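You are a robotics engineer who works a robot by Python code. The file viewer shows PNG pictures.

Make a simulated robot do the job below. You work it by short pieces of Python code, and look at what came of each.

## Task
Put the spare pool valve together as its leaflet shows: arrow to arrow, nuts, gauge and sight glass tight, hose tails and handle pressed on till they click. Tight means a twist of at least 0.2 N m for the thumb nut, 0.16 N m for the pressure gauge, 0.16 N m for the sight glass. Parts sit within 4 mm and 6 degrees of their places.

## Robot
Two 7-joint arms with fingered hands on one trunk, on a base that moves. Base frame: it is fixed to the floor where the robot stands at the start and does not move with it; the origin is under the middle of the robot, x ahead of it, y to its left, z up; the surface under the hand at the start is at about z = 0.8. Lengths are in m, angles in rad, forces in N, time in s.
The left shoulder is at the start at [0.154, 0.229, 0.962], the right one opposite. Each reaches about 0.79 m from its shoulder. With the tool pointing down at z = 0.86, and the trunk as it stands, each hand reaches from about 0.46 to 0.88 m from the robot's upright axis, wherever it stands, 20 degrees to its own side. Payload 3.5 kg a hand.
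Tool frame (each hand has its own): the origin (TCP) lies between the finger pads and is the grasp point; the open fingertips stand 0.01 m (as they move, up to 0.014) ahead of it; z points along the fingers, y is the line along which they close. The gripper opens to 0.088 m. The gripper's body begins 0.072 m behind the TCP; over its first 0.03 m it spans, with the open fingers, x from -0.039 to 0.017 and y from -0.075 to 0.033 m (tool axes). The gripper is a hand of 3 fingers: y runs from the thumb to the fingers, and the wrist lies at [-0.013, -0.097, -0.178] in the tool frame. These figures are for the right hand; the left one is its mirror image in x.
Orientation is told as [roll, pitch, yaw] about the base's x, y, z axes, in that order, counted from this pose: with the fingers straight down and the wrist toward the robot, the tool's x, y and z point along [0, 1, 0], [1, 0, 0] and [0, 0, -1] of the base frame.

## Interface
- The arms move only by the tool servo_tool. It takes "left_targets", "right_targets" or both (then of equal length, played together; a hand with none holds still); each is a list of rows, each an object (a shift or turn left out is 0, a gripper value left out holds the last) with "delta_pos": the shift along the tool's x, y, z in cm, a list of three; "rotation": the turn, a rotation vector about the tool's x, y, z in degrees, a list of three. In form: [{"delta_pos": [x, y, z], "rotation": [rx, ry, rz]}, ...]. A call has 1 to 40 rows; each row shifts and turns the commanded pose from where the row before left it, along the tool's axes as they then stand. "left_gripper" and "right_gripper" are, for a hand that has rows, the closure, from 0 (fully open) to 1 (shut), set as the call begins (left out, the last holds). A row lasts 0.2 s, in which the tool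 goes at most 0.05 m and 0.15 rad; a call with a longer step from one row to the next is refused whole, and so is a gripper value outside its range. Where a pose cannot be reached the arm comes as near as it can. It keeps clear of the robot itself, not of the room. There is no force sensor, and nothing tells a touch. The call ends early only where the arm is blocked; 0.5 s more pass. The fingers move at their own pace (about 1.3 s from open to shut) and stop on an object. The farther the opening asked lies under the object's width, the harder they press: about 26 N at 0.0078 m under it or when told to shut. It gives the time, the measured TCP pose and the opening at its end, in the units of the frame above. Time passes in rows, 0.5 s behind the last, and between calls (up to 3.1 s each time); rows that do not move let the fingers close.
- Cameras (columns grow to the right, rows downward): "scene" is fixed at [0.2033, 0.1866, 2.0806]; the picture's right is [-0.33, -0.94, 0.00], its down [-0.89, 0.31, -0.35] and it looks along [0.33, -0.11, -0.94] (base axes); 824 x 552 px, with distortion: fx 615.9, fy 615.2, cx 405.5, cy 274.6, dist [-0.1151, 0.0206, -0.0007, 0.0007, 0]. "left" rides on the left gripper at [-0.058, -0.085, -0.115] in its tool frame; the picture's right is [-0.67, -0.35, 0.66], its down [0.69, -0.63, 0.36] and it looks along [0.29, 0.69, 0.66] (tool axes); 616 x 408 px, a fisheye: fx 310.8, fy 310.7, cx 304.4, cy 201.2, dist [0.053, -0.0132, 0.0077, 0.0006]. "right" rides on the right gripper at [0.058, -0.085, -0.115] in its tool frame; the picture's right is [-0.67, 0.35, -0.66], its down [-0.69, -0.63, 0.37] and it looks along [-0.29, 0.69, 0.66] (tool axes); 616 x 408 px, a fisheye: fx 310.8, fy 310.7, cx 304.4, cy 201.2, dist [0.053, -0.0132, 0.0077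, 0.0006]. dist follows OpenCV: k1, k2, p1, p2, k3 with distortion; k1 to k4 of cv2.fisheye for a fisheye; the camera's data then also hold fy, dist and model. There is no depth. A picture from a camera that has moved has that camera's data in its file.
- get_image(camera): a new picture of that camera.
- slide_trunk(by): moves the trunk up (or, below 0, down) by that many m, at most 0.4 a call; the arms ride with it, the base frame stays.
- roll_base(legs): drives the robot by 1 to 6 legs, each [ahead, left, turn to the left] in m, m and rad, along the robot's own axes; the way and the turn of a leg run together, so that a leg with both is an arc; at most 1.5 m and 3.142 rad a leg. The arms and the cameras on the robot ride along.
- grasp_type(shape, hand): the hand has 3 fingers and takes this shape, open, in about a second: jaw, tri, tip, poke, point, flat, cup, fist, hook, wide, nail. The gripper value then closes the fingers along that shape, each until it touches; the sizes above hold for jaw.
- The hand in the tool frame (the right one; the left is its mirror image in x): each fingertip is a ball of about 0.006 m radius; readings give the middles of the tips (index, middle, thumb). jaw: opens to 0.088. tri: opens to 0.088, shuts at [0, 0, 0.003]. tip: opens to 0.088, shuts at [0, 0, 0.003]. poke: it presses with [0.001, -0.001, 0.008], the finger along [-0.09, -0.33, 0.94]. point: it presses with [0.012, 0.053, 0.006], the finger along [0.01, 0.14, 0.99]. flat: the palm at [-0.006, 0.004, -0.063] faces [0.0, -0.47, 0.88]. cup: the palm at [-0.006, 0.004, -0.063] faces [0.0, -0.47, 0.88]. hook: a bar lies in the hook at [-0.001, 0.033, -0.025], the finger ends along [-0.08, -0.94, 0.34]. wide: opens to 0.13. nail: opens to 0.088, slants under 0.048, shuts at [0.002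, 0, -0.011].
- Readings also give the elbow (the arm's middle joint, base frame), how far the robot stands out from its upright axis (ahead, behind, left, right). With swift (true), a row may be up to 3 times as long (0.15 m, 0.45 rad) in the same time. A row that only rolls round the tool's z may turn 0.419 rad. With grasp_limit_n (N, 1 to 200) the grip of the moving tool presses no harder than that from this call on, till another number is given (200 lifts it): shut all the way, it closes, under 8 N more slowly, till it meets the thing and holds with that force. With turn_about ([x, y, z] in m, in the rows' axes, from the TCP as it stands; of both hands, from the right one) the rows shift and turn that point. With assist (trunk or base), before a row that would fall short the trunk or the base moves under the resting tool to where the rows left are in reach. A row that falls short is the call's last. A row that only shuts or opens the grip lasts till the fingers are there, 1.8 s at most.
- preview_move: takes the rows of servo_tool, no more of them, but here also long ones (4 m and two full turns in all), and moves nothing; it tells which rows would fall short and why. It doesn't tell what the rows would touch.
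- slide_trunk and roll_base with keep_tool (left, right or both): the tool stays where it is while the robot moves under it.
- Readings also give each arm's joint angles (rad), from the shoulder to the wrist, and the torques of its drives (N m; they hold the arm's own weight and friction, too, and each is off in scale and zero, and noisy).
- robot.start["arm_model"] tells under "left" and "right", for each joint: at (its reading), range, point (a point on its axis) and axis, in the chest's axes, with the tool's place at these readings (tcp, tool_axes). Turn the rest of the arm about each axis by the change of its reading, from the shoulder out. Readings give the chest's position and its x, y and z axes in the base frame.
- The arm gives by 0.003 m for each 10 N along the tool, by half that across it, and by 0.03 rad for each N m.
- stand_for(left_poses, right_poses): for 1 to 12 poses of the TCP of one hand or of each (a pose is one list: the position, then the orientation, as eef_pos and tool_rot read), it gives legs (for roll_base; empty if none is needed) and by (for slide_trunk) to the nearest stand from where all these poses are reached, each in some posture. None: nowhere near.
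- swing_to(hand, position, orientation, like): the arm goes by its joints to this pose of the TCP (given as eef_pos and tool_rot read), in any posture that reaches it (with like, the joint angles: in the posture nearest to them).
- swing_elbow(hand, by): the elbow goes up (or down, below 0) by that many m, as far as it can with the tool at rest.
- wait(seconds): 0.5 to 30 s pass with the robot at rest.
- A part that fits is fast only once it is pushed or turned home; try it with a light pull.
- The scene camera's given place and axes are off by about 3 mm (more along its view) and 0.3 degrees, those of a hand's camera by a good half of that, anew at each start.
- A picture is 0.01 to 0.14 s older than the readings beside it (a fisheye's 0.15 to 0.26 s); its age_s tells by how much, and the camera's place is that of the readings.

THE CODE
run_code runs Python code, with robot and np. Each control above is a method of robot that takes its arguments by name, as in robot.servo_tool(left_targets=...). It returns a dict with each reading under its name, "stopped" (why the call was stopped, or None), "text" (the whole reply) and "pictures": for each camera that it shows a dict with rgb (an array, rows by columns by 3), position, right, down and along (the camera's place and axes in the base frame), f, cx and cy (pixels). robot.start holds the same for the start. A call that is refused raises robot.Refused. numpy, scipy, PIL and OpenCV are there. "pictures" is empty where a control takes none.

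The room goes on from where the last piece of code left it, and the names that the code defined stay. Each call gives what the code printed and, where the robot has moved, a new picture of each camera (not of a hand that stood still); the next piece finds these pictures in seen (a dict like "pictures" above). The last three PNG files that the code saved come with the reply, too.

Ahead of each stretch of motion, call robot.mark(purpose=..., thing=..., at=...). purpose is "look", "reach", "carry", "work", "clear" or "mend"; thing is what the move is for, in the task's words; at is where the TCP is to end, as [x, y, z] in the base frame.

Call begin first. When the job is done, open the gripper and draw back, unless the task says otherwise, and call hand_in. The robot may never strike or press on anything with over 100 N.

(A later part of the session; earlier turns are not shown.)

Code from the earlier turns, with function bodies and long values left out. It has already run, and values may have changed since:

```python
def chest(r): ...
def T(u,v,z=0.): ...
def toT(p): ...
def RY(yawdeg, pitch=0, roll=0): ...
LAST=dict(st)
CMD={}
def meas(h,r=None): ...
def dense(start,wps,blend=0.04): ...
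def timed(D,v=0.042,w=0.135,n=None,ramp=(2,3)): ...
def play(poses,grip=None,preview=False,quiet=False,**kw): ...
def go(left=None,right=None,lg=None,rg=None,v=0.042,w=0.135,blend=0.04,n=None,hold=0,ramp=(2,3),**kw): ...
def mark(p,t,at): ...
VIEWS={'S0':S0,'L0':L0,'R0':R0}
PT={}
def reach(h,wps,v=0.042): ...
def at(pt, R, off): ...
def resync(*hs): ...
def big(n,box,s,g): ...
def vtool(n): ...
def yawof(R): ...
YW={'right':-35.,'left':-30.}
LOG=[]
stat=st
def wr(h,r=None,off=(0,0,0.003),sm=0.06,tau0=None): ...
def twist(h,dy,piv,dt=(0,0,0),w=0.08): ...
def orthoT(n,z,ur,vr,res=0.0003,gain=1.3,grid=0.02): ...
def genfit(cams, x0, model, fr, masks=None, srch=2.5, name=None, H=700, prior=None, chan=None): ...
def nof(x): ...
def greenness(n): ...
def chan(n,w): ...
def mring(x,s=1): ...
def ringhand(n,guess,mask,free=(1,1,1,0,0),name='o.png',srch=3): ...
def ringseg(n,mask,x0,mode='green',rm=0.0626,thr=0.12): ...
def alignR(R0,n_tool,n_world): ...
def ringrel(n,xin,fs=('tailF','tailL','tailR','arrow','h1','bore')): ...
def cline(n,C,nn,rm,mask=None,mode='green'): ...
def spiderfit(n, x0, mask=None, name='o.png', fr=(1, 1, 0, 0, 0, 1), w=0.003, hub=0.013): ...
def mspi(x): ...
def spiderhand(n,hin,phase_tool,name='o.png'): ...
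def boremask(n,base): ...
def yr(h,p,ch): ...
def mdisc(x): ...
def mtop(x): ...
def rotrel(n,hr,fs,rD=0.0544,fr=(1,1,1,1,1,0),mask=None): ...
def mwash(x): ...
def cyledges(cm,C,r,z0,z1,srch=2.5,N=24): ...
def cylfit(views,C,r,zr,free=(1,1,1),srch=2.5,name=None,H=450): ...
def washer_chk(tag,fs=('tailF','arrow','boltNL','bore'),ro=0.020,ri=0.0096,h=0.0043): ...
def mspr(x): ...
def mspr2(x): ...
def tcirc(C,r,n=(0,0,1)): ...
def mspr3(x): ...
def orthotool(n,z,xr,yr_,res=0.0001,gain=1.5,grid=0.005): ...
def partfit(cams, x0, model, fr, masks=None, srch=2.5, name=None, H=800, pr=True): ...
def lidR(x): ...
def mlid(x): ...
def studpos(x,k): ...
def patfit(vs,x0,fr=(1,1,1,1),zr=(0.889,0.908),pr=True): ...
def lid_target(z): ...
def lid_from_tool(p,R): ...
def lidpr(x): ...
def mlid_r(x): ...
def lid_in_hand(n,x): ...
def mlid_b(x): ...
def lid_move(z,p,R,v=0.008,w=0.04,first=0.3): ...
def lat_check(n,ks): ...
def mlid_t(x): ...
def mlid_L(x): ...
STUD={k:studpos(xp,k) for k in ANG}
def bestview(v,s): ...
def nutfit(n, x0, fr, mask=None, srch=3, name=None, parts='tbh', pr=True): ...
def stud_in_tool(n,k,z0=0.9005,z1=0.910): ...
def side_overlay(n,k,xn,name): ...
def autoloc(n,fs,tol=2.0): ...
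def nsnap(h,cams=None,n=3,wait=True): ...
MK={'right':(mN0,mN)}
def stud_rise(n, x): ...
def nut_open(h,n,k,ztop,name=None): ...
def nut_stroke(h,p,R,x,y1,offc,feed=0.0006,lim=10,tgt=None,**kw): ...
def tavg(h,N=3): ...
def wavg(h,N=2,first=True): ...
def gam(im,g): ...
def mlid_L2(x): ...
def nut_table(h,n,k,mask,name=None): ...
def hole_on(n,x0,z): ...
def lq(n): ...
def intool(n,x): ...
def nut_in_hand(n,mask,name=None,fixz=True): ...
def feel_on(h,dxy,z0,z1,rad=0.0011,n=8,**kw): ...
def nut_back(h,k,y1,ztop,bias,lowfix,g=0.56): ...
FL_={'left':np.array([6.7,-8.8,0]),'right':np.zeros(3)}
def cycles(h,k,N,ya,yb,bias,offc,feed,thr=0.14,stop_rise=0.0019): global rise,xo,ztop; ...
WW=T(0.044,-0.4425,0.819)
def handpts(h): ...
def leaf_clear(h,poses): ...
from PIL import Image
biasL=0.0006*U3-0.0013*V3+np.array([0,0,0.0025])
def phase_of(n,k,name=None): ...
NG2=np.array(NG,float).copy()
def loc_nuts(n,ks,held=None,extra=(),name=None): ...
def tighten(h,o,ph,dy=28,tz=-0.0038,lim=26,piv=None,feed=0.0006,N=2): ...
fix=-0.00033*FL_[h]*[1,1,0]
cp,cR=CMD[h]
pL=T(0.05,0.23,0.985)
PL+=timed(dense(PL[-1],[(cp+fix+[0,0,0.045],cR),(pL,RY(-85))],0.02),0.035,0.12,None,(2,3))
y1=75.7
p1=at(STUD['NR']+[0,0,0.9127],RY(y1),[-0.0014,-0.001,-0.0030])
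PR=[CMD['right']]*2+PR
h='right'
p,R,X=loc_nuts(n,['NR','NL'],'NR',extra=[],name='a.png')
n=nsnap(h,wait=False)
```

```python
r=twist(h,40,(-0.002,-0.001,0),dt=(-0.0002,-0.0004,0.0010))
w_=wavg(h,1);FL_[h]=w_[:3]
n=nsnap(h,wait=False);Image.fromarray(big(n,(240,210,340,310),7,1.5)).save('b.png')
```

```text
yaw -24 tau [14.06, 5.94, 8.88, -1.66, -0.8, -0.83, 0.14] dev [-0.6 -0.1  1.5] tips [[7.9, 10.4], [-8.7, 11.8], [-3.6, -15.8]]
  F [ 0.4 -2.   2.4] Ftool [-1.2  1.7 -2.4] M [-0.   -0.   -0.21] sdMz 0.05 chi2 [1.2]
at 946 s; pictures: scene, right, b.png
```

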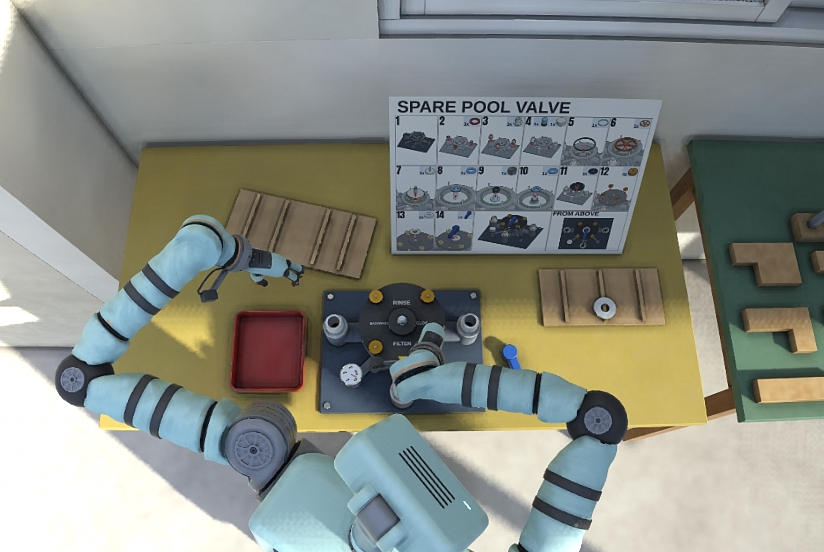

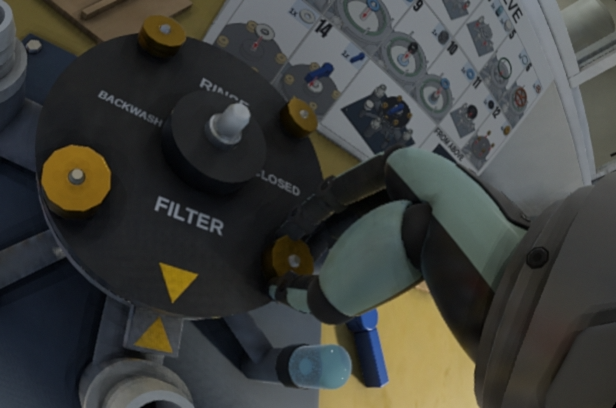

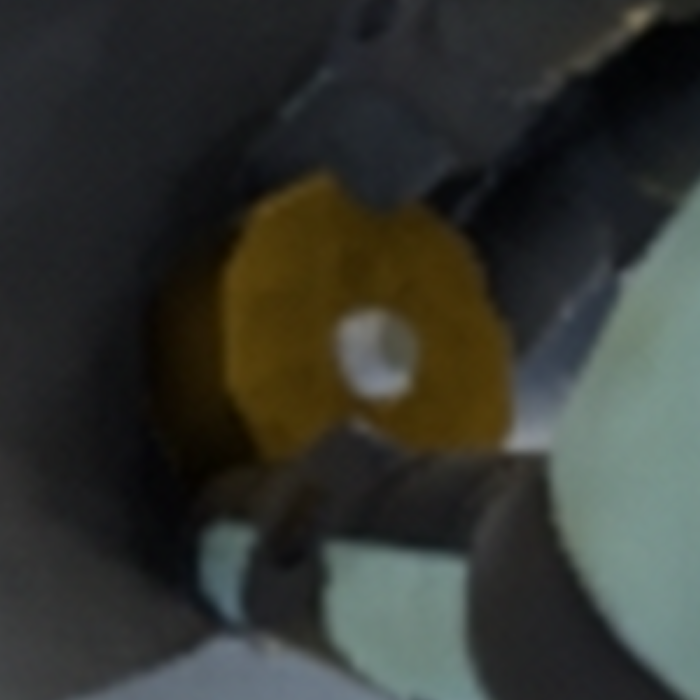

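```python
r=twist(h,16,(-0.002,-0.001,0),dt=(0.0002,-0.0003,0.0010))
w_=wavg(h,3);FL_[h]=w_[:3]
n=nsnap(h,wait=False);Image.fromarray(big(n,(240,210,340,310),7,1.5)).save('b.png')
```

```text
yaw -40 tau [12.24, 5.39, 7.55, -1.71, -0.57, -0.16, 0.23] dev [-0.2 -0.4  2.4] tips [[5.4, 10.5], [-10.7, 11.9], [-3.5, -15.8]]
  F [-4.5  5.8 -0. ] Ftool [-0.9 -7.2 -0. ] M [ 0.    0.   -0.15] sdMz 0.05 chi2 [1.7]
at 948 s; pictures: scene, right, b.png
```

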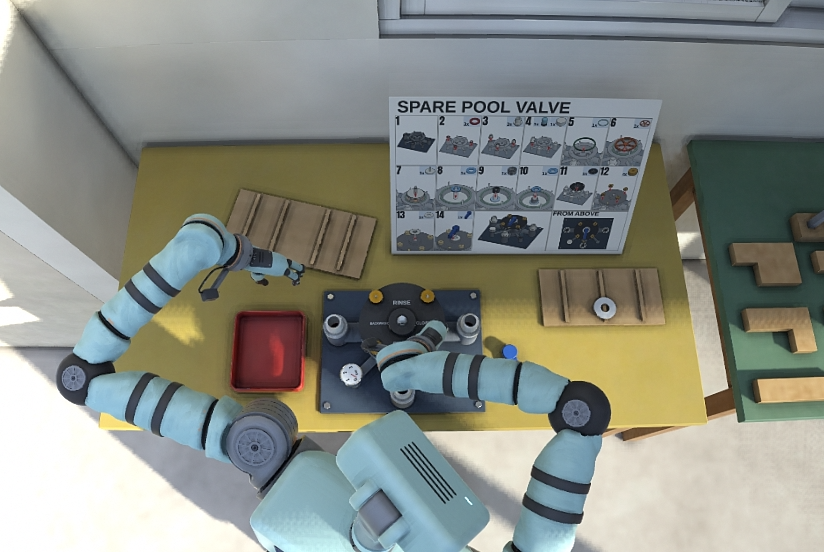

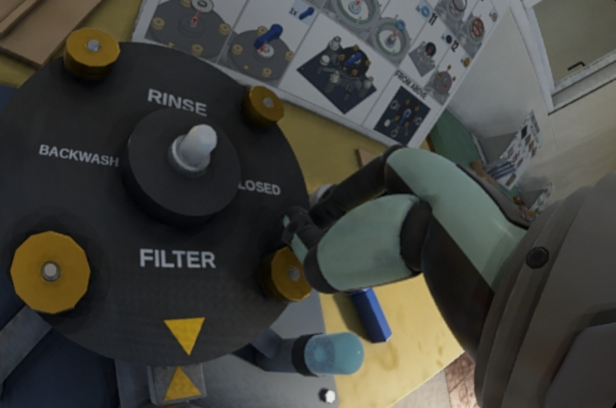

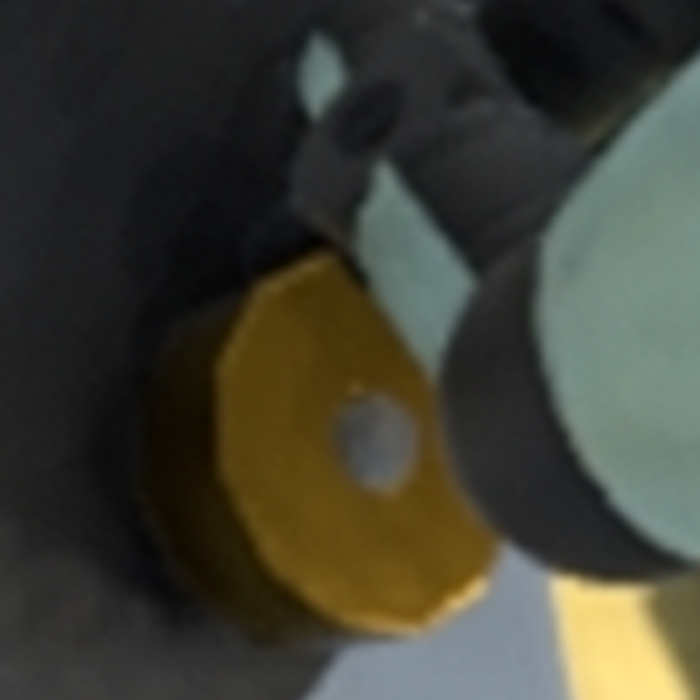

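```python
for r_ in LOG[-6:]:
    p_,R_=meas('right',r_);print(r_['t'],toT(p_).round(4),(np.array(r_['right_fingertips'])*1e3).round(1).tolist(),end='');wr('right',r_)
```

```text
945.1 [-0.0552 -0.0535  0.9078] [[7.9, 10.4, 2.9], [-8.7, 11.8, 1.6], [-3.6, -15.8, 2.9]]  F [-0.1 -2.3  2.7] Ftool [-1.7  1.5 -2.7] M [-0.02 -0.01 -0.24] sdMz 0.06 chi2 [2.2]
945.6 [-0.0552 -0.0538  0.9079] [[7.2, 10.9, 2.8], [-8.7, 11.8, 1.6], [-2.6, -14.9, 1.9]]  F [ 0.8 -1.7  2. ] Ftool [-0.7  1.8 -2. ] M [ 0.   -0.02 -0.17] sdMz 0.06 chi2 [3.2]
946.7 [-0.0546 -0.0539  0.9077] [[5.4, 10.5, 2.8], [-10.7, 11.9, 1.8], [-3.5, -15.8, 1.7]]  F [ 2.5 -0.6 -2.8] Ftool [1.9 1.8 2.8] M [-0.01 -0.01 -0.25] sdMz 0.06 chi2 [1.1]
947.2 [-0.0547 -0.0538  0.9077] [[5.4, 10.5, 2.8], [-10.7, 11.9, 1.8], [-3.5, -15.8, 1.7]]  F [ 0.6  0.  -1.4] Ftool [0.5 0.2 1.5] M [ 0.01 -0.01 -0.32] sdMz 0.06 chi2 [1.]
947.8 [-0.0498 -0.0544  0.9062] [[3.7, 6.0, 2.5], [-9.7, 8.9, 0.8], [13.8, 6.5, -7.8]]  F [-8.5 10.6  1.1] Ftool [ -1.7 -13.5  -1.2] M [0.05 0.04 0.04] sdMz 0.06 chi2 [13.9]
948.3 [-0.0473 -0.0559  0.9062] [[4.0, 4.6, 2.1], [-9.2, 6.8, 2.6], [11.9, 12.6, -10.5]]  F [-12.4  12.8   3.2] Ftool [ -4.  -17.3  -3.5] M [ 0.03  0.03 -0.07] sdMz 0.06 chi2 [5.8]
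at 948 s; pictures: none, as the robot has not moved
```

```python
h='right';cp,cR=CMD[h];pm,_=meas(h);d=pm-cp;d[2]=0;d*=1.15
P=[(cp+d*0.6,cR),(cp+d+[0,0,0.003],cR),(cp+d+[0,0,0.014],cR),(cp+d+[0,0,0.026],cR),(cp+d+[0,0,0.032],cR)]
mark('mend','thumb nut',P[-1][0]);r=play({h:P});stat(h);wr(h);FL_[h]=np.zeros(3)
```

```text
t 950.5 stopped None
right p [0.4671 0.0405 0.9385] T [-0.0452 -0.058 ] rpyT [  0.2  -0.1 -40.2] dev mm [ 0.4 -2.   1.2] deg [ 0.02 -0.26  0.14] w 0.0002
   q [ 2.189  0.36  -1.484  1.831  1.927 -1.936  2.702] elb [0.2232, -0.0902, 1.1898] tau [12.35, 6.1, 8.22, -1.37, -0.47, -0.24, -0.08]
yaw -40 tau [12.35, 6.1, 8.22, -1.37, -0.47, -0.24, -0.08] dev [ 0.4 -2.   1.2] tips [[3.7, -0.3], [-8.7, -5.1], [14.0, 11.2]]
  F [ 0.4 -0.4 -0.8] Ftool [0.2 0.5 0.8] M [ 0.01 -0.01  0.07] sdMz 0.06 chi2 [2.1]
at 951 s; pictures: scene, right
```

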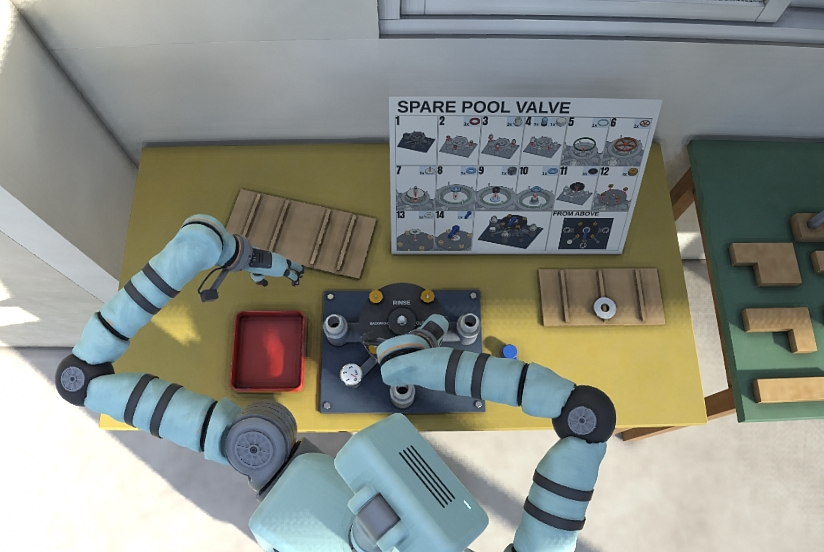

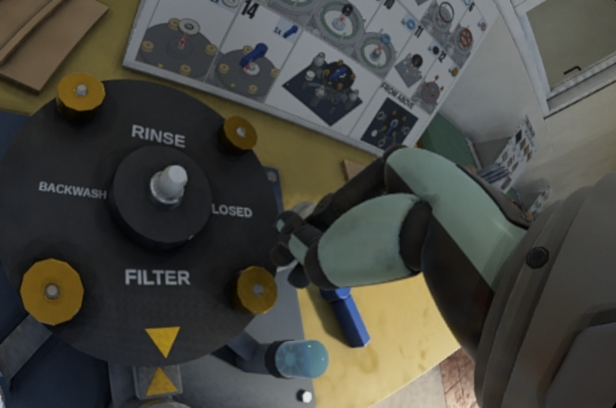

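```python
resync(h);cp,cR=CMD[h];y1=18.2;p1=at(STUD['NL']+[0,0,0.9127],RY(y1),[-0.0014,-0.001,-0.0032])
mark('reach','thumb nut',p1)
mid=T(-0.06,0.0,0.955)
r=go(right=[(mid,RY(-10)),(p1+[0,0,0.028],RY(y1))],rg=0.54,v=0.03,w=0.13,blend=0.03,ramp=(1,2));YW[h]=y1;stat(h)
tp=np.array(r['right_fingertips'])
if tp[2,1]<-0.022 and tp[0,1]>0.022:
    r=go(right=[(p1,RY(y1))],v=0.014,ramp=(1,2))
    n=nsnap(h);p,R,X=loc_nuts(n,['NL'],'NL',extra=[],name='a.png')
```

```text
t 952.8 stopped None
right p [0.4918 0.1482 0.9385] T [-0.0563  0.0519] rpyT [ 0.2  0.2 18.1] dev mm [0.1 1.  1. ] deg [ 0.23  0.17 -0.07] w 0.039
   q [ 1.892  0.25  -1.183  1.864  1.546 -1.627  1.642] elb [0.2385, -0.1051, 1.0981] tau [12.44, 4.52, 9.59, 0.05, -0.43, 0.04, -0.05]
yaw 18 tau [12.44, 4.52, 9.59, 0.05, -0.43, 0.04, -0.05] dev [0.1 1.  1. ] tips [[4.7, 26.3], [-10.0, 26.0], [0.0, -27.3]]
t 954.1 stopped None
right p [0.4927 0.1467 0.9092] T [-0.055   0.0508] rpyT [ 0.3  0.2 18.1] dev mm [ 1.  -0.5 -0.3] deg [ 0.35  0.17 -0.13] w 0.039
   q [ 1.836  0.234 -1.229  1.866  1.466 -1.599  1.642] elb [0.2377, -0.1035, 1.0783] tau [12.46, 4.13, 9.34, -0.09, -0.4, 0.06, -0.06]
R260 corr [ 0.3 -0.7  0.2] [ 0.01  0.   -0.  ] {'nNL': 0.0}
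  tool [0.4936 0.1477 0.9094] [-0.0545  0.0519]
R260 corr [ 0.3 -0.6  0.1] [ 0.01  0.   -0.  ] {'nNL': 0.0}
  tool [0.4935 0.1476 0.9093] [-0.0545  0.0519]
nut top T [-0.0567  0.0493  0.9127] tool [-0.0018 -0.0029 -0.0034] n tool [ 0.003 -0.001 -1.   ] [13.1  3.1  9.4] phase 0.5 (from tool y 1.1) contrast 31 med 0.45 130
at 955 s; pictures: scene, right, a.png
```

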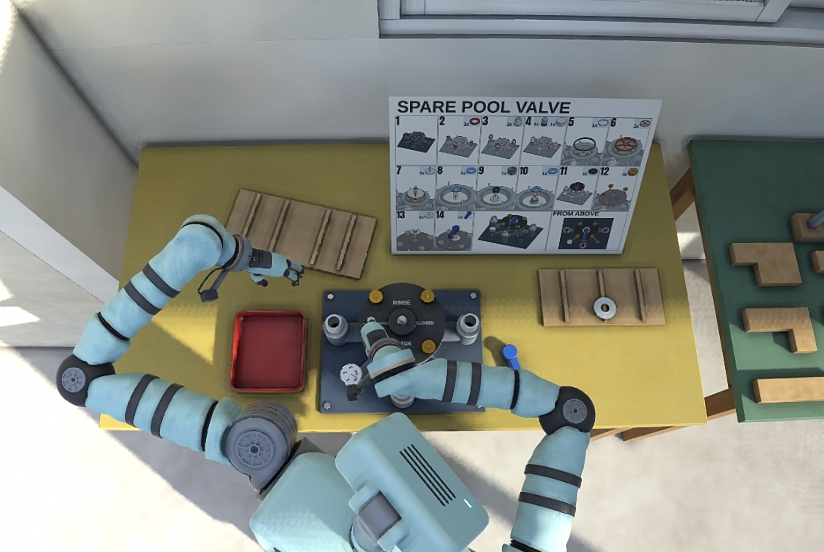

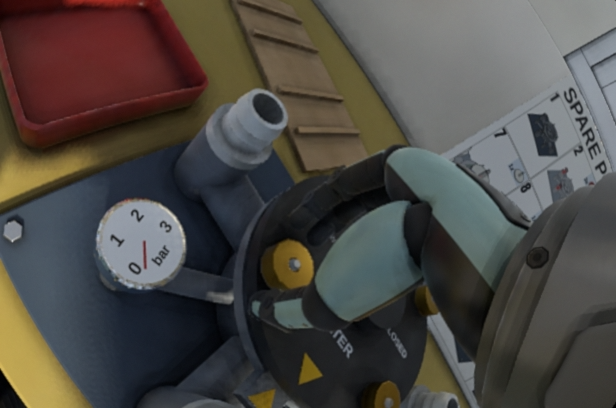

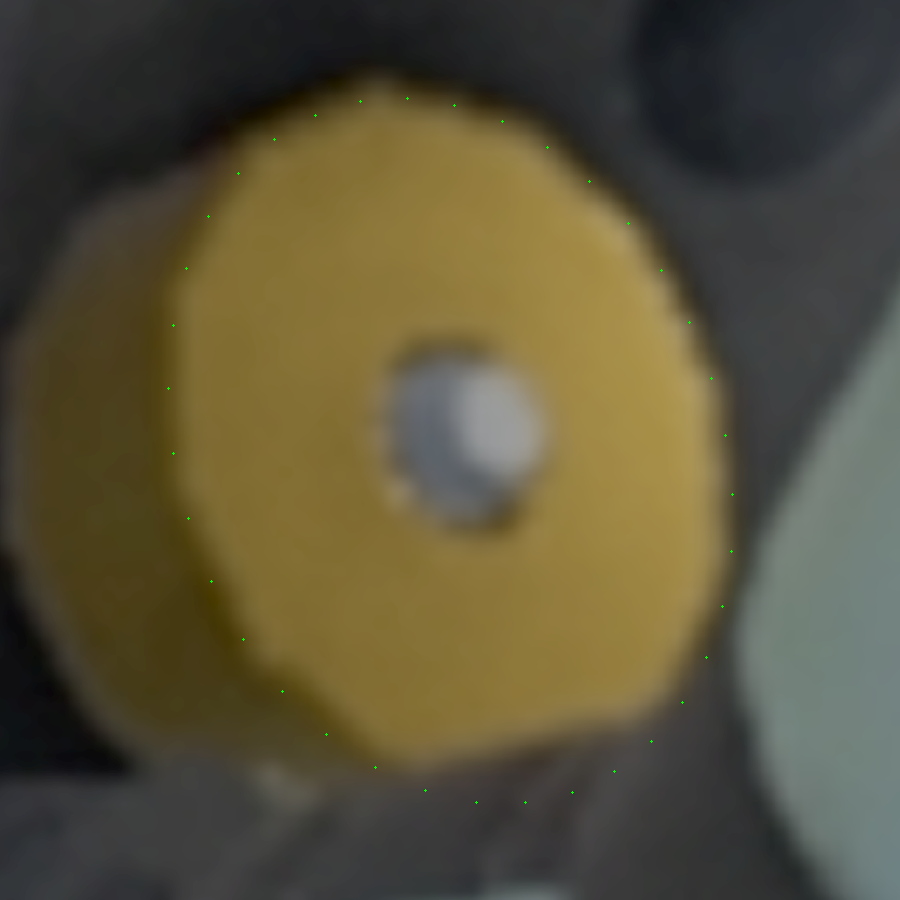

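```python
w_=tighten('right',intool(n,X['NL']),1,36,tz=-0.0039,piv=(-0.002,-0.001,0),N=1)
stat(h)
n=nsnap(h,wait=False);Image.fromarray(big(n,(240,210,340,310),7,1.5)).save('b.png')
```

```text
yaw -17 tau [10.97, 6.88, 6.13, -0.8, 0.39, -0.99, -0.1] dev [-1.4  3.8  0.9] tips [[7.6, 12.0], [-9.4, 17.6], [1.8, -12.7]]
  F [-5.1 -6.5 -1.6] Ftool [-8.3 -0.4  1.6] M [-0.   -0.   -0.26] sdMz 0.05 chi2 [1.1]
yaw -17 tau [10.78, 8.22, 6.38, -0.84, 0.17, -1.29, -0.1] dev [-1.5  3.6  1.1] tips [[7.6, 12.0], [-9.4, 17.6], [1.8, -12.7]]
at 959 s; pictures: scene, right, b.png
```

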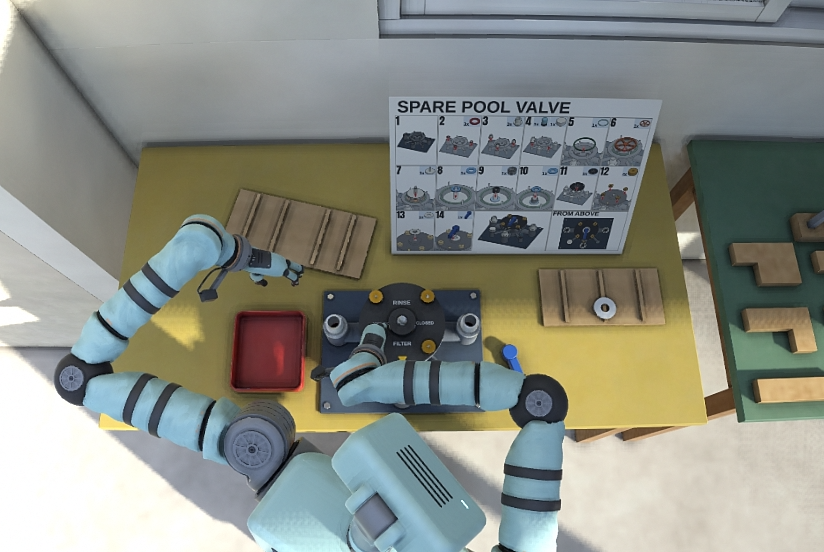

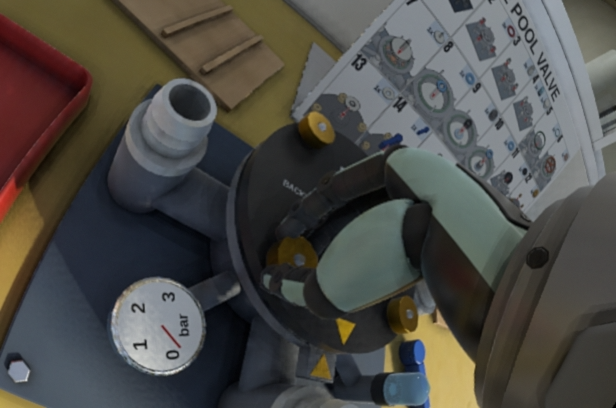

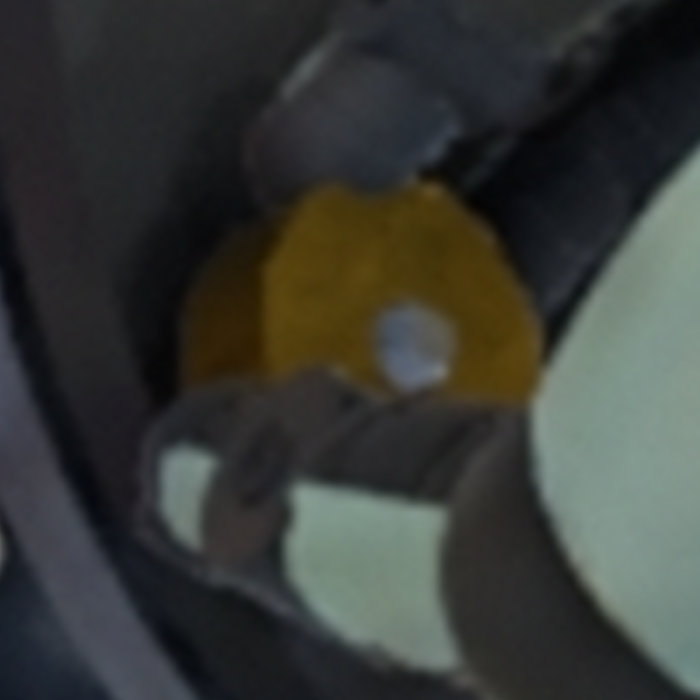

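```python
fix=-0.00033*FL_[h]*[1,1,0]
r=nut_back(h,'NL',4,0.9122,fix,fix,g=0.55);FL_[h]=np.zeros(3)
n=nsnap(h);p,R,X=loc_nuts(n,['NL','NR','FR'],'NL',extra=[],name='a.png')
p,R,X2=loc_nuts('R258' if 'R258' in VIEWS else n,['NL','FL','FR'],None,name='b.png')
```

```text
R262 corr [-0.6 -0.  -1. ] [ 0.07 -0.04 -0.08] {'nNL': 0.1, 'nNR': 0.1, 'nFR': 10.1}
  tool [0.4927 0.1458 0.9089] [-0.0547  0.0499]
R262 corr [-0.7 -0.  -1. ] [ 0.07 -0.04 -0.09] {'nNL': 0.1, 'nNR': 0.1, 'nFR': 10.4}
  tool [0.4927 0.1458 0.9089] [-0.0547  0.0499]
nut top T [-0.0566  0.0493  0.9127] tool [-0.0005 -0.0019 -0.0038] n tool [ 0.    -0.006 -1.   ] [13.1  3.1  9.4] phase 28.0 (from tool y 12.8) contrast 73 med 0.17 144
nut top T [-0.0569 -0.0544  0.9127] tool [-0.104  -0.0092 -0.0038] n tool [ 0.    -0.006 -1.   ] [13.1  3.1  9.4] phase 2.0 (from tool y -13.2) contrast 48 med 0.25 176
nut top T [ 0.0429 -0.061   0.9127] tool [-0.1173  0.0899 -0.0044] n tool [ 0.    -0.006 -1.   ] [13.1  3.1  9.4] phase 5.5 (from tool y -9.7) contrast 8 med 0.38 54
R258 corr [ 1.   0.  -0.6] [ 0.02 -0.02 -0.01] {'nNL': 0.1, 'nFL': 0.3, 'nFR': 0.2}
  tool [0.4583 0.0462 0.9084] [-0.0554 -0.0555]
R258 corr [ 1.2  0.1 -0.7] [ 0.03 -0.03  0.  ] {'nNL': 0.1, 'nFL': 0.4, 'nFR': 0.2}
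  tool [0.4582 0.0462 0.9085] [-0.0554 -0.0555]
nut top T [-0.0567  0.0492  0.9127] tool [ 0.0951 -0.044  -0.0037] n tool [ 0.005  0.001 -1.   ] [13.1  3.1  9.4] phase 1.0 (from tool y 13.9) contrast 122 med 0.35 180
nut top T [0.047  0.0487 0.9127] tool [ 0.137   0.0508 -0.0034] n tool [ 0.005  0.001 -1.   ] [13.1  3.1  9.4] phase 0.5 (from tool y 13.4) contrast 34 med 0.32 170
nut top T [ 0.047  -0.0547  0.9127] tool [ 0.0426  0.0931 -0.0038] n tool [ 0.005  0.001 -1.   ] [13.1  3.1  9.4] phase 0.0 (from tool y 12.9) contrast 38 med 0.28 171
at 961 s; pictures: scene, right, a.png, b.png
```

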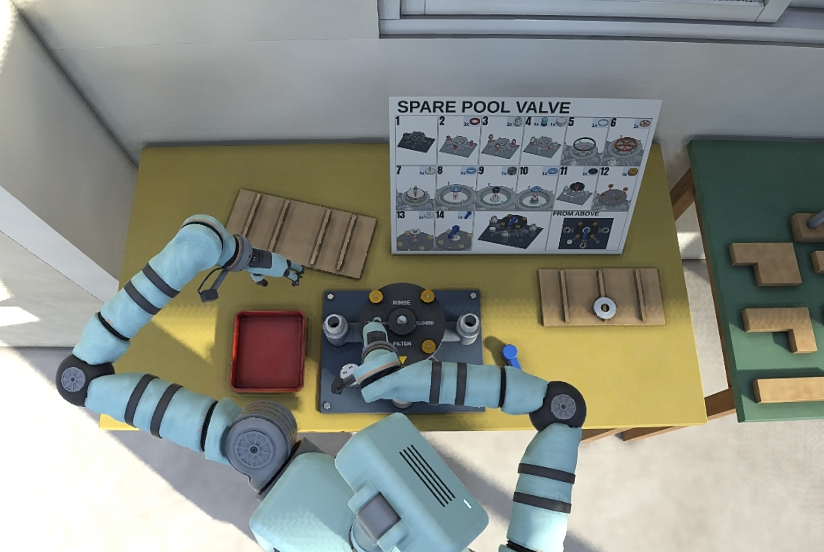

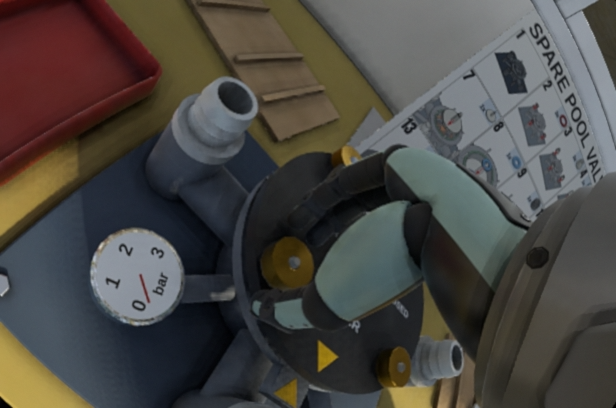

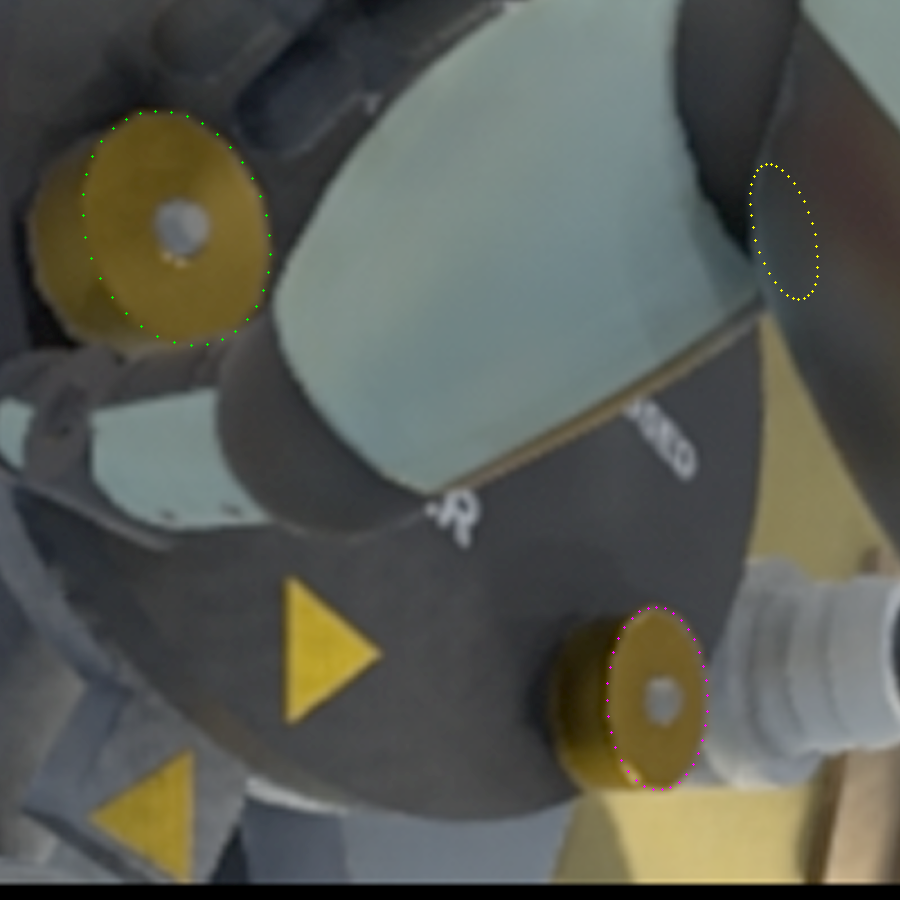

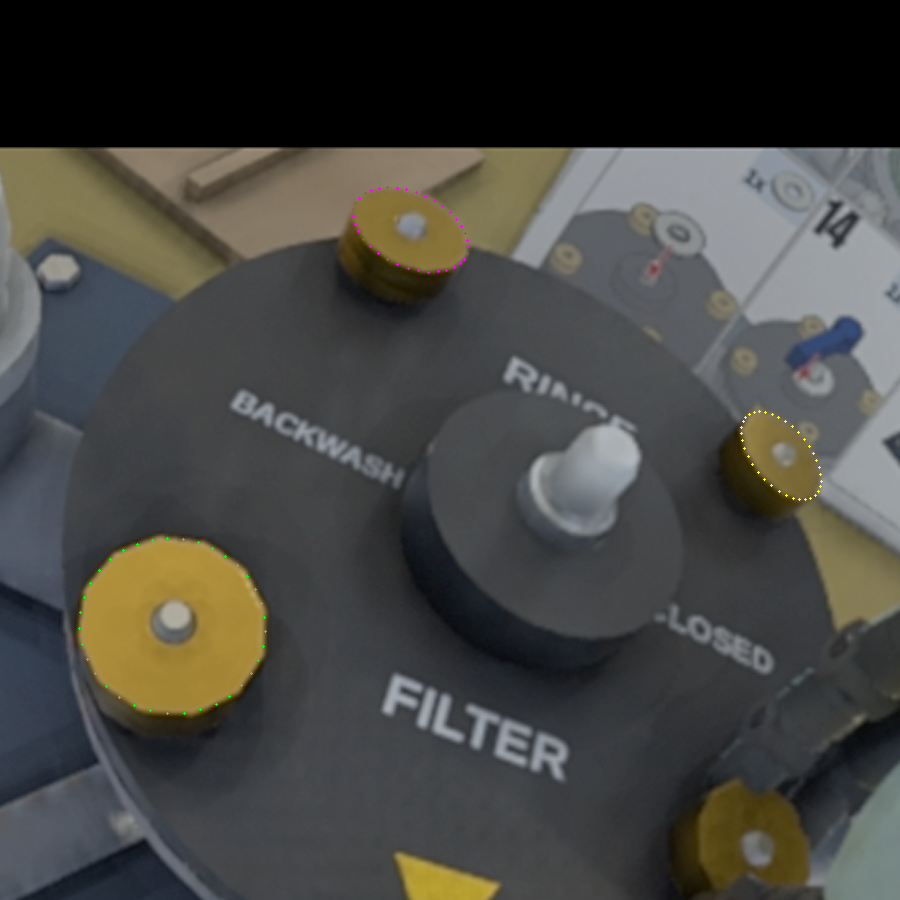

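```python
X=loc_nuts(n,['NL','NR'],'NL')[2]
w_=tighten('right',intool(n,X['NL']),13.5,27,tz=-0.0039,piv=(-0.002,-0.002,0),N=1)
stat(h)
n=nsnap(h,wait=False);Image.fromarray(big(n,(240,210,340,310),7,1.8)).save('b.png')
```

```text
R262 corr [-0.7 -0.1 -0.7] [ 0.   -0.   -0.03] {'nNL': 0.1, 'nNR': 0.1}
  tool [0.4928 0.1456 0.9087] [-0.0546  0.0498]
R262 corr [-0.7 -0.1 -0.7] [ 0.    0.   -0.04] {'nNL': 0.1, 'nNR': 0.1}
  tool [0.4927 0.1457 0.9087] [-0.0546  0.0498]
nut top T [-0.0565  0.0492  0.9127] tool [-0.0005 -0.002  -0.004 ] n tool [-0.    -0.006 -1.   ] [13.1  3.1  9.4] phase 27.5 (from tool y 12.4) contrast 60 med 0.22 144
nut top T [-0.057  -0.0544  0.9127] tool [-0.1038 -0.0093 -0.0039] n tool [-0.    -0.006 -1.   ] [13.1  3.1  9.4] phase 0.5 (from tool y -14.6) contrast 41 med 0.23 173
yaw -10 tau [10.5, 10.37, 3.45, -0.17, 1.2, -2.93, -0.69] dev [4.5 8.6 1.4] tips [[4.7, 2.3], [-10.1, 15.1], [6.3, 1.7]]
  F [-16.  -17.4  -0.8] Ftool [-22.9  -6.    0.7] M [-0.01 -0.01 -0.14] sdMz 0.05 chi2 [8.1]
yaw -10 tau [10.16, 11.0, 3.34, -0.13, 1.33, -2.99, -0.71] dev [4.6 8.9 1.4] tips [[4.7, 2.3], [-10.1, 15.1], [6.3, 1.7]]
at 965 s; pictures: scene, right, b.png
```

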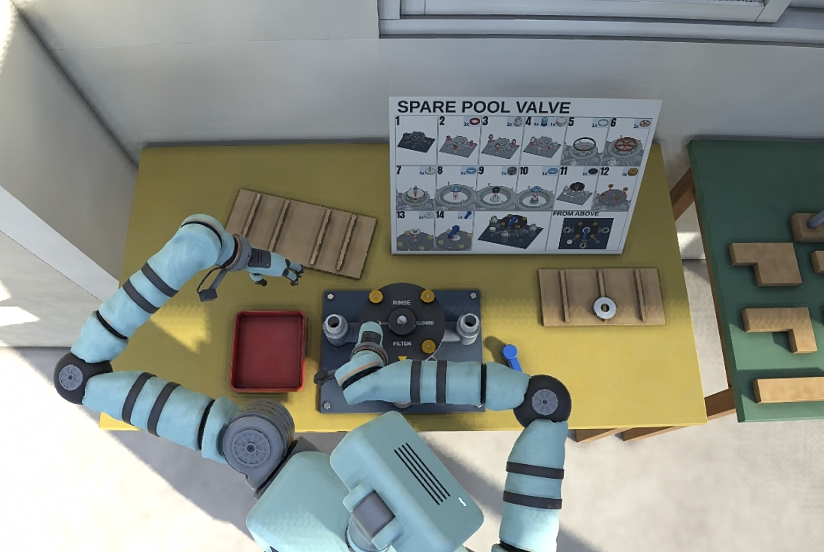

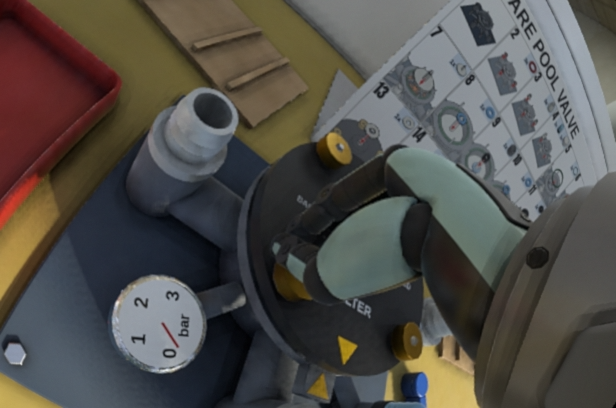

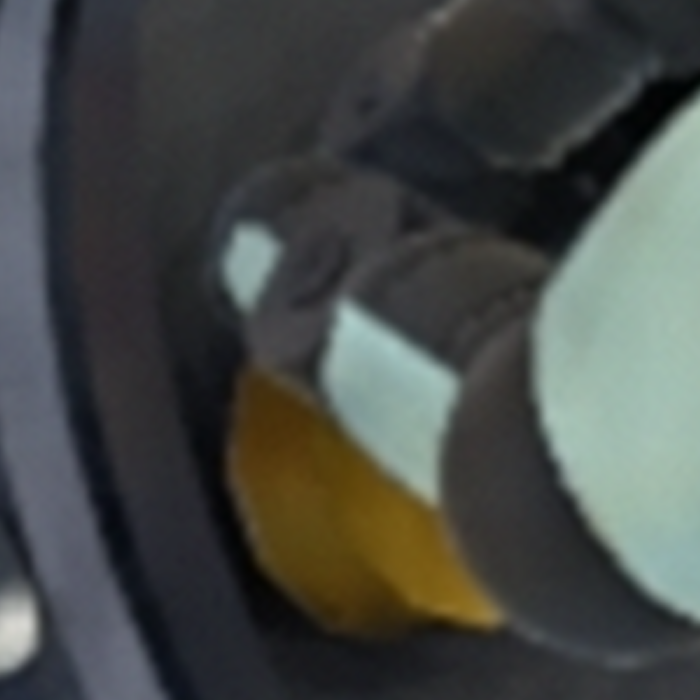

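```python
for r_ in LOG[-3:]:
    p_,R_=meas('right',r_);print(r_['t'],toT(p_).round(4),(np.array(r_['right_fingertips'])*1e3).round(1).tolist(),end='');wr('right',r_)
cp,cR=CMD[h];pm,_=meas(h);d=pm-cp;d[2]=0;d*=1.45
P=[(cp+d*0.45,cR),(cp+d*0.85,cR),(cp+d+[0,0,0.003],cR),(cp+d+[0,0,0.014],cR),(cp+d+[0,0,0.028],cR),(cp+d+[0,0,0.036],cR)]
print(toT(P[-1][0]))
mark('mend','thumb nut',P[-1][0]);r=play({h:P});stat(h);wr(h);FL_[h]=np.zeros(3)
n=nsnap(h,'RL',wait=False)
```

```text
961.8 [-0.0566  0.0524  0.9091] [[6.0, 25.3, 4.2], [-8.1, 25.9, 3.4], [0.0, -26.4, 2.8]]  F [-0.3 -0.2  0.4] Ftool [-0.2 -0.2 -0.4] M [ 0.02  0.01 -0.  ] sdMz 0.06 chi2 [3.]
964.8 [-0.053   0.0596  0.9095] [[4.7, 2.3, 0.3], [-10.1, 15.1, 3.8], [6.3, 1.7, -2.5]]  F [-15.6 -16.9  -0.9] Ftool [-22.3  -5.8   0.8] M [-0.05 -0.03 -0.14] sdMz 0.06 chi2 [10.6]
965.3 [-0.053   0.06    0.9095] [[4.7, 2.3, 0.3], [-10.1, 15.1, 3.8], [6.3, 1.7, -2.5]]  F [-16.5 -17.7  -0.9] Ftool [-23.4  -6.3   0.7] M [-0.03 -0.02 -0.16] sdMz 0.06 chi2 [5.4]
[-0.0523  0.0644  0.9441]
t 967.0 stopped None
right p [0.4993 0.1604 0.9435] T [-0.0531  0.0658] rpyT [ 0.1 -0.1 -9.5] dev mm [-0.3  1.6 -0.6] deg [-0.   -0.13  0.18] w 0.0
   q [ 2.077  0.12  -1.271  1.752  1.707 -1.897  2.288] elb [0.262, -0.058, 1.1428] tau [12.21, 5.94, 9.22, -0.48, -0.4, -0.25, -0.05]
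yaw -10 tau [12.21, 5.94, 9.22, -0.48, -0.4, -0.25, -0.05] dev [-0.3  1.6 -0.6] tips [[5.5, 4.3], [-9.5, 3.2], [1.2, -3.8]]
  F [-1.3 -0.3  1.5] Ftool [-0.9 -1.  -1.5] M [ 0.   -0.01 -0.  ] sdMz 0.06 chi2 [1.]
at 967 s; pictures: scene, right
```

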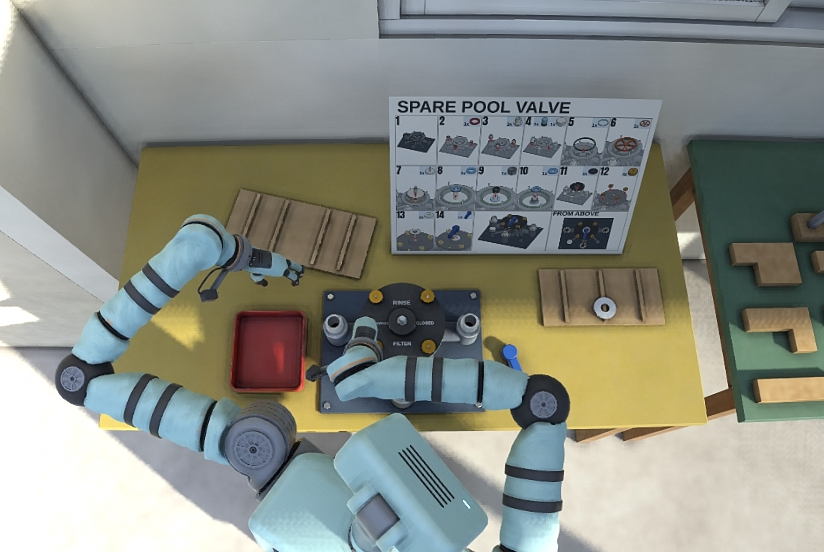

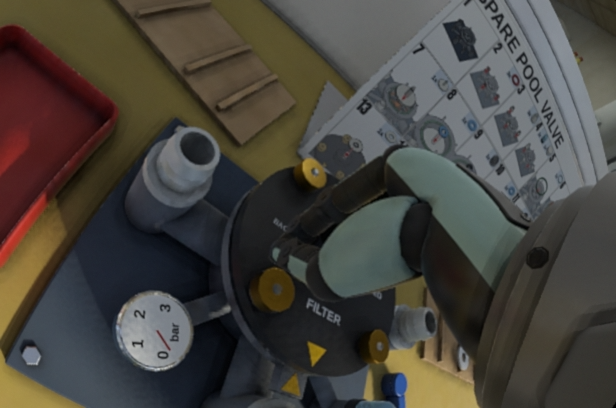

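```python
n=nsnap(h,'RL',wait=False)
p,R,X=loc_nuts(n,['NL','NR','FL'],None,name='a.png')
```

```text
R265 corr [-0.2  1.2 -1.7] [-0.03 -0.01 -0.04] {'nNL': 0.0, 'nNR': 0.1, 'nFL': 0.1}
  tool [0.4984 0.1605 0.9432] [-0.054   0.0656]
R265 corr [-0.2  1.1 -1.7] [-0.03 -0.01 -0.04] {'nNL': 0.0, 'nNR': 0.1, 'nFL': 0.1}
  tool [0.4984 0.1606 0.9433] [-0.0541  0.0657]
nut top T [-0.0566  0.0493  0.9127] tool [-0.0167  0.0001  0.0305] n tool [ 0.002  0.003 -1.   ] [13.1  3.1  9.4] phase 27.5 (from tool y -4.3) contrast 63 med 0.31 180
nut top T [-0.0569 -0.0544  0.9127] tool [-0.119   0.017   0.0304] n tool [ 0.002  0.003 -1.   ] [13.1  3.1  9.4] phase 3.5 (from tool y 1.7) contrast 61 med 0.21 169
nut top T [0.0472 0.0488 0.9127] tool [0.     0.1025 0.0309] n tool [ 0.002  0.003 -1.   ] [13.1  3.1  9.4] phase 28.0 (from tool y -3.8) contrast 20 med 0.28 175
at 967 s; pictures: a.png
```

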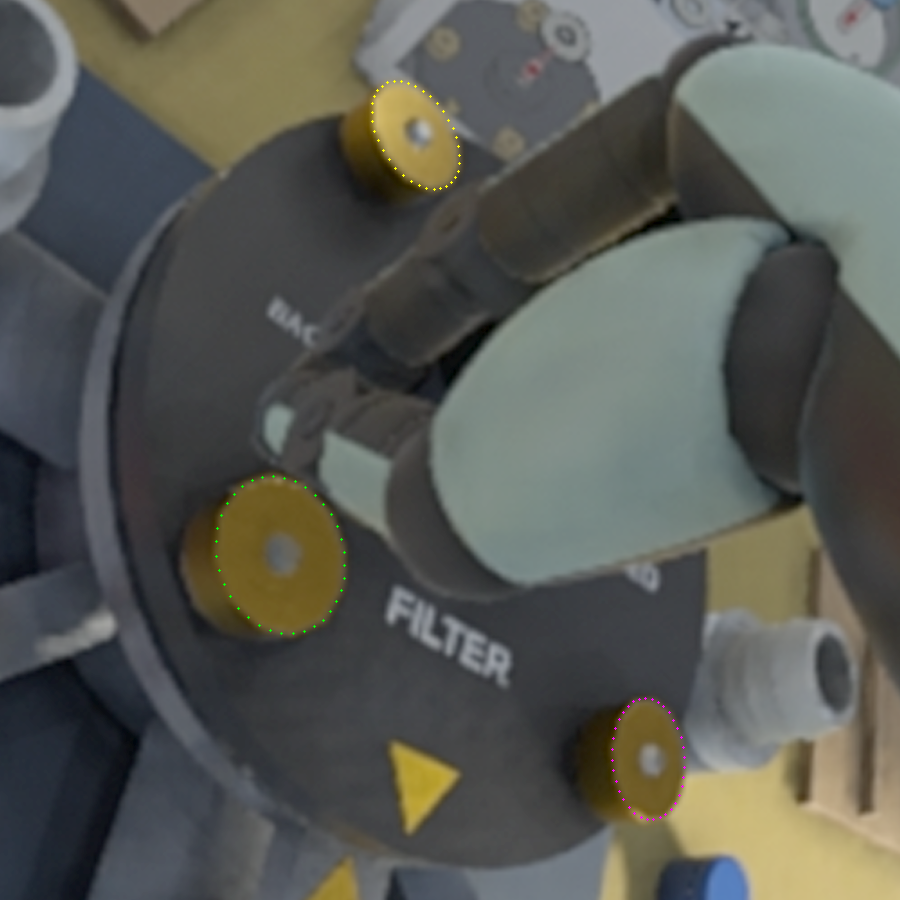

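```python
for k_ in [k_ for k_ in VIEWS if k_[0]=='R']:
    try:
        num=int(''.join(ch for ch in k_[1:] if ch.isdigit()))
        if 172<=num<=228:
            p_,R_=vtool(k_);print(k_,toT(p_).round(3),round(yawof(R_)),end=' | ')
    except Exception as e:pass
```

```text
R172 [ 0.028 -0.255  0.812] 93 | R173 [-0.058 -0.051  0.937] 135 | R174 [-0.057 -0.056  0.931] 135 | R175 [-0.059 -0.054  0.921] 135 | R176 [-0.059 -0.055  0.918] 135 | R177 [-0.055 -0.057  0.914] -40 | R178 [-0.059 -0.057  0.912] 140 | R179 [-0.054 -0.054  0.915] -35 | R180 [-0.058 -0.052  0.912] 140 | R181 [-0.059 -0.053  0.913] 140 | R182 [-0.055 -0.052  0.912] -35 | R183 [-0.058 -0.055  0.914] 140 | R184 [-0.059 -0.055  0.909] 140 | R185 [-0.056 -0.053  0.911] -35 | R186 [-0.057 -0.056  0.911] 140 | R187 [-0.058 -0.054  0.912] 140 | R188 [-0.06  -0.054  0.913] 140 | R189 [-0.052 -0.053  0.911] -35 | R190 [-0.058 -0.05   0.908] 68 | R191 [-0.058 -0.053  0.91 ] 41 | R192 [-0.057 -0.053  0.911] 21 | R194 [-0.063 -0.06   0.911] 112 | R195 [-0.053 -0.05   0.912] 60 | R196 [-0.06  -0.054  0.909] 128 | R197 [ 0.135 -0.168  0.835] 90 | R198 [ 0.136 -0.172  0.814] 91 | R199 [ 0.137 -0.17   0.813] 91 | R200 [ 0.137 -0.17   0.813] 91 | R201 [ 0.136 -0.17   0.813] 91 | R214 [-0.06   0.049  0.937] 152 | R215 [-0.059  0.05   0.922] 152 | R216 [-0.059  0.047  0.913] 152 | R217 [-0.056  0.049  0.914] 152 | R218 [-0.054  0.052  0.912] -22 | R219 [-0.058  0.049  0.911] 152 | R220 [-0.059  0.05   0.911] 152 | R221 [-0.059  0.05   0.912] 152 | R222 [-0.058  0.051  0.909] 152 | R223 [-0.056  0.049  0.912] 152 | R224 [-0.059  0.05   0.907] 152 | R225 [-0.051  0.057  0.91 ] -22 | R226 [-0.052  0.052  0.909] -22 | R227 [-0.127 -0.262  0.985] 39 |
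at 967 s; pictures: none, as the robot has not moved
```

```python
for k_ in ['R190','R194','R196']:
    try:
        x=nutfit(k_,np.r_[PT['nNR'],0,0,NG2,0],[1,1,0,0,0,0,0,0,1],MK['right'][0],5,pr=False,parts='t');print(k_,end=' ');x=nutfit(k_,x,[1,1,0,0,0,0,0,0,1],MK['right'][0],2,parts='t');print('   rise',stud_rise(k_,x))
    except Exception as e:print(k_,e)
ch=chest(LAST)
for k_ in ['NL','NR','FR','FL']:print(k_,yr('left',STUD[k_]+[0,0,0.910],ch))
```

```text
R190 nut top T [-0.0587 -0.0536  0.9127] tool [-0.0004 -0.0033 -0.0048] n tool [ 0.004  0.005 -1.   ] [13.1  3.1  9.4] phase 20.5 (from tool y 1.1) contrast 87 med 0.21 147
   rise (np.float64(0.0022000000000000023), np.float32(65.911476))
R194 nut top T [-0.0573 -0.056   0.9127] tool [-0.0064  0.0013 -0.002 ] n tool [ 0.     0.003 -1.   ] [13.1  3.1  9.4] phase 15.5 (from tool y 11.9) contrast 26 med 0.26 65
   rise (np.float64(0.002400000000000002), np.float32(49.82088))
R196 nut top T [-0.0565 -0.054   0.9127] tool [-0.0026 -0.0019 -0.0033] n tool [-0.002  0.002 -1.   ] [13.1  3.1  9.4] phase 26.0 (from tool y 6.9) contrast 63 med 0.29 94
   rise (np.float64(0.0022000000000000023), np.float32(64.05581))
NL ((-165, -120), 2.36)
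NR ((-180, -60), 2.47)
FR ((-165, 45), 2.18)
FL ((-150, -45), 2.36)
at 967 s; pictures: none, as the robot has not moved
```

```python
resync('left','right')
def npose(k,y,h='left',dz=0):
    sx=-1 if h=='right' else 1
    return (at(PT['n'+k],RY(y),[0.0014*sx,-0.001,-0.0033])+(biasL if h=='left' else 0)+[0,0,dz],RY(y))
for y0 in(-103.8,-133.8):
    reach('left',[npose('NL',y0,dz=0.05),npose('NL',y0),npose('NL',y0-25),npose('NL',y0-46)])
WH=(at(WW,RY(-60),[-0.001,0,0.0015])+[0,0,0.04],RY(-60))
reach('right',[(T(-0.06,0.03,0.98),RY(-15)),(T(-0.02,-0.25,0.97),RY(-40)),WH,(WH[0]-[0,0,0.04],WH[1])])
print(toT(WW))
```

```text
every row is in reach
every row is in reach
every row is in reach
[ 0.044  -0.4425  0.819 ]
at 967 s; pictures: scene
```

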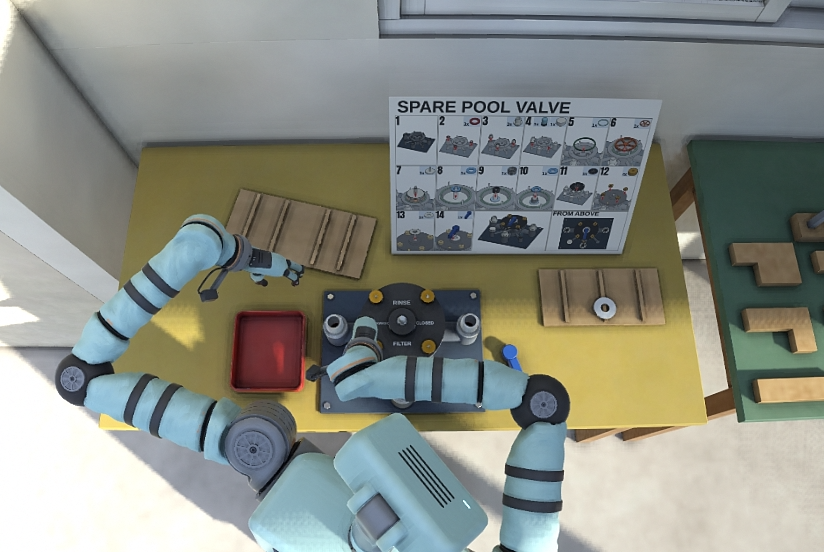

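```python
PR=timed(dense(CMD['right'],[(T(-0.058,0.04,0.975),RY(-13)),(T(-0.02,-0.25,0.965),RY(-40)),(WH[0]+[0,0,0.03],RY(-58)),WH],0.05),0.042,0.12,None,(2,4))
y1=-103.8;pN=npose('NL',y1)
PL=timed(dense(CMD['left'],[npose('NL',y1,dz=0.055),pN],0.03),0.033,0.12,None,(2,5));PL=[CMD['left']]*5+PL
print(len(PR),len(PL),leaf_clear('right',PR),leaf_clear('left',PL),min(np.linalg.norm(a[0]-b[0]) for a,b in zip(PL,PR)))
mark('reach','thumb nut',pN[0])
r=play({'left':PL,'right':PR},{'left':0.54,'right':0.28});YW['left']=y1;YW['right']=-60
h='left';n=nsnap(h,'LRS');wr(h)
```

```text
17 17 (np.float64(0.118), 16, 0) (np.float64(0.239), 7, 1) 0.20556152475586878
t 971.5 stopped None
left p [0.4873 0.1428 0.9136] T [-0.0588  0.0453] rpyT [  -0.2   -0.1 -103.9] dev mm [-1.8 -1.5  1.7] deg [ 0.04  0.18 -0.11] w 0.0399
   q [ 2.046  1.784 -1.838  2.512  2.054 -0.75  -0.059] elb [0.632, 0.4845, 1.1758] tau [6.42, 0.52, 3.51, -2.07, 0.03, 0.42, 0.24]
right p [ 0.4264 -0.3509  0.8643] T [ 0.0418 -0.4418] rpyT [  0.2   0.1 -60. ] dev mm [-2.9  1.2  3.8] deg [ 0.15 -0.15 -0.02] w 0.0654
   q [ 1.632  0.717 -1.253  1.18   1.386 -1.614  1.836] elb [0.1119, -0.196, 1.0619] tau [17.41, 5.48, 8.3, 0.03, -0.39, -0.13, -0.01]
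  F [0.5 0.5 1.3] Ftool [ 0.1 -0.7 -1.3] M [-0.   -0.   -0.01] sdMz 0.06 chi2 [0.2]
at 972 s; pictures: scene, right, left
```

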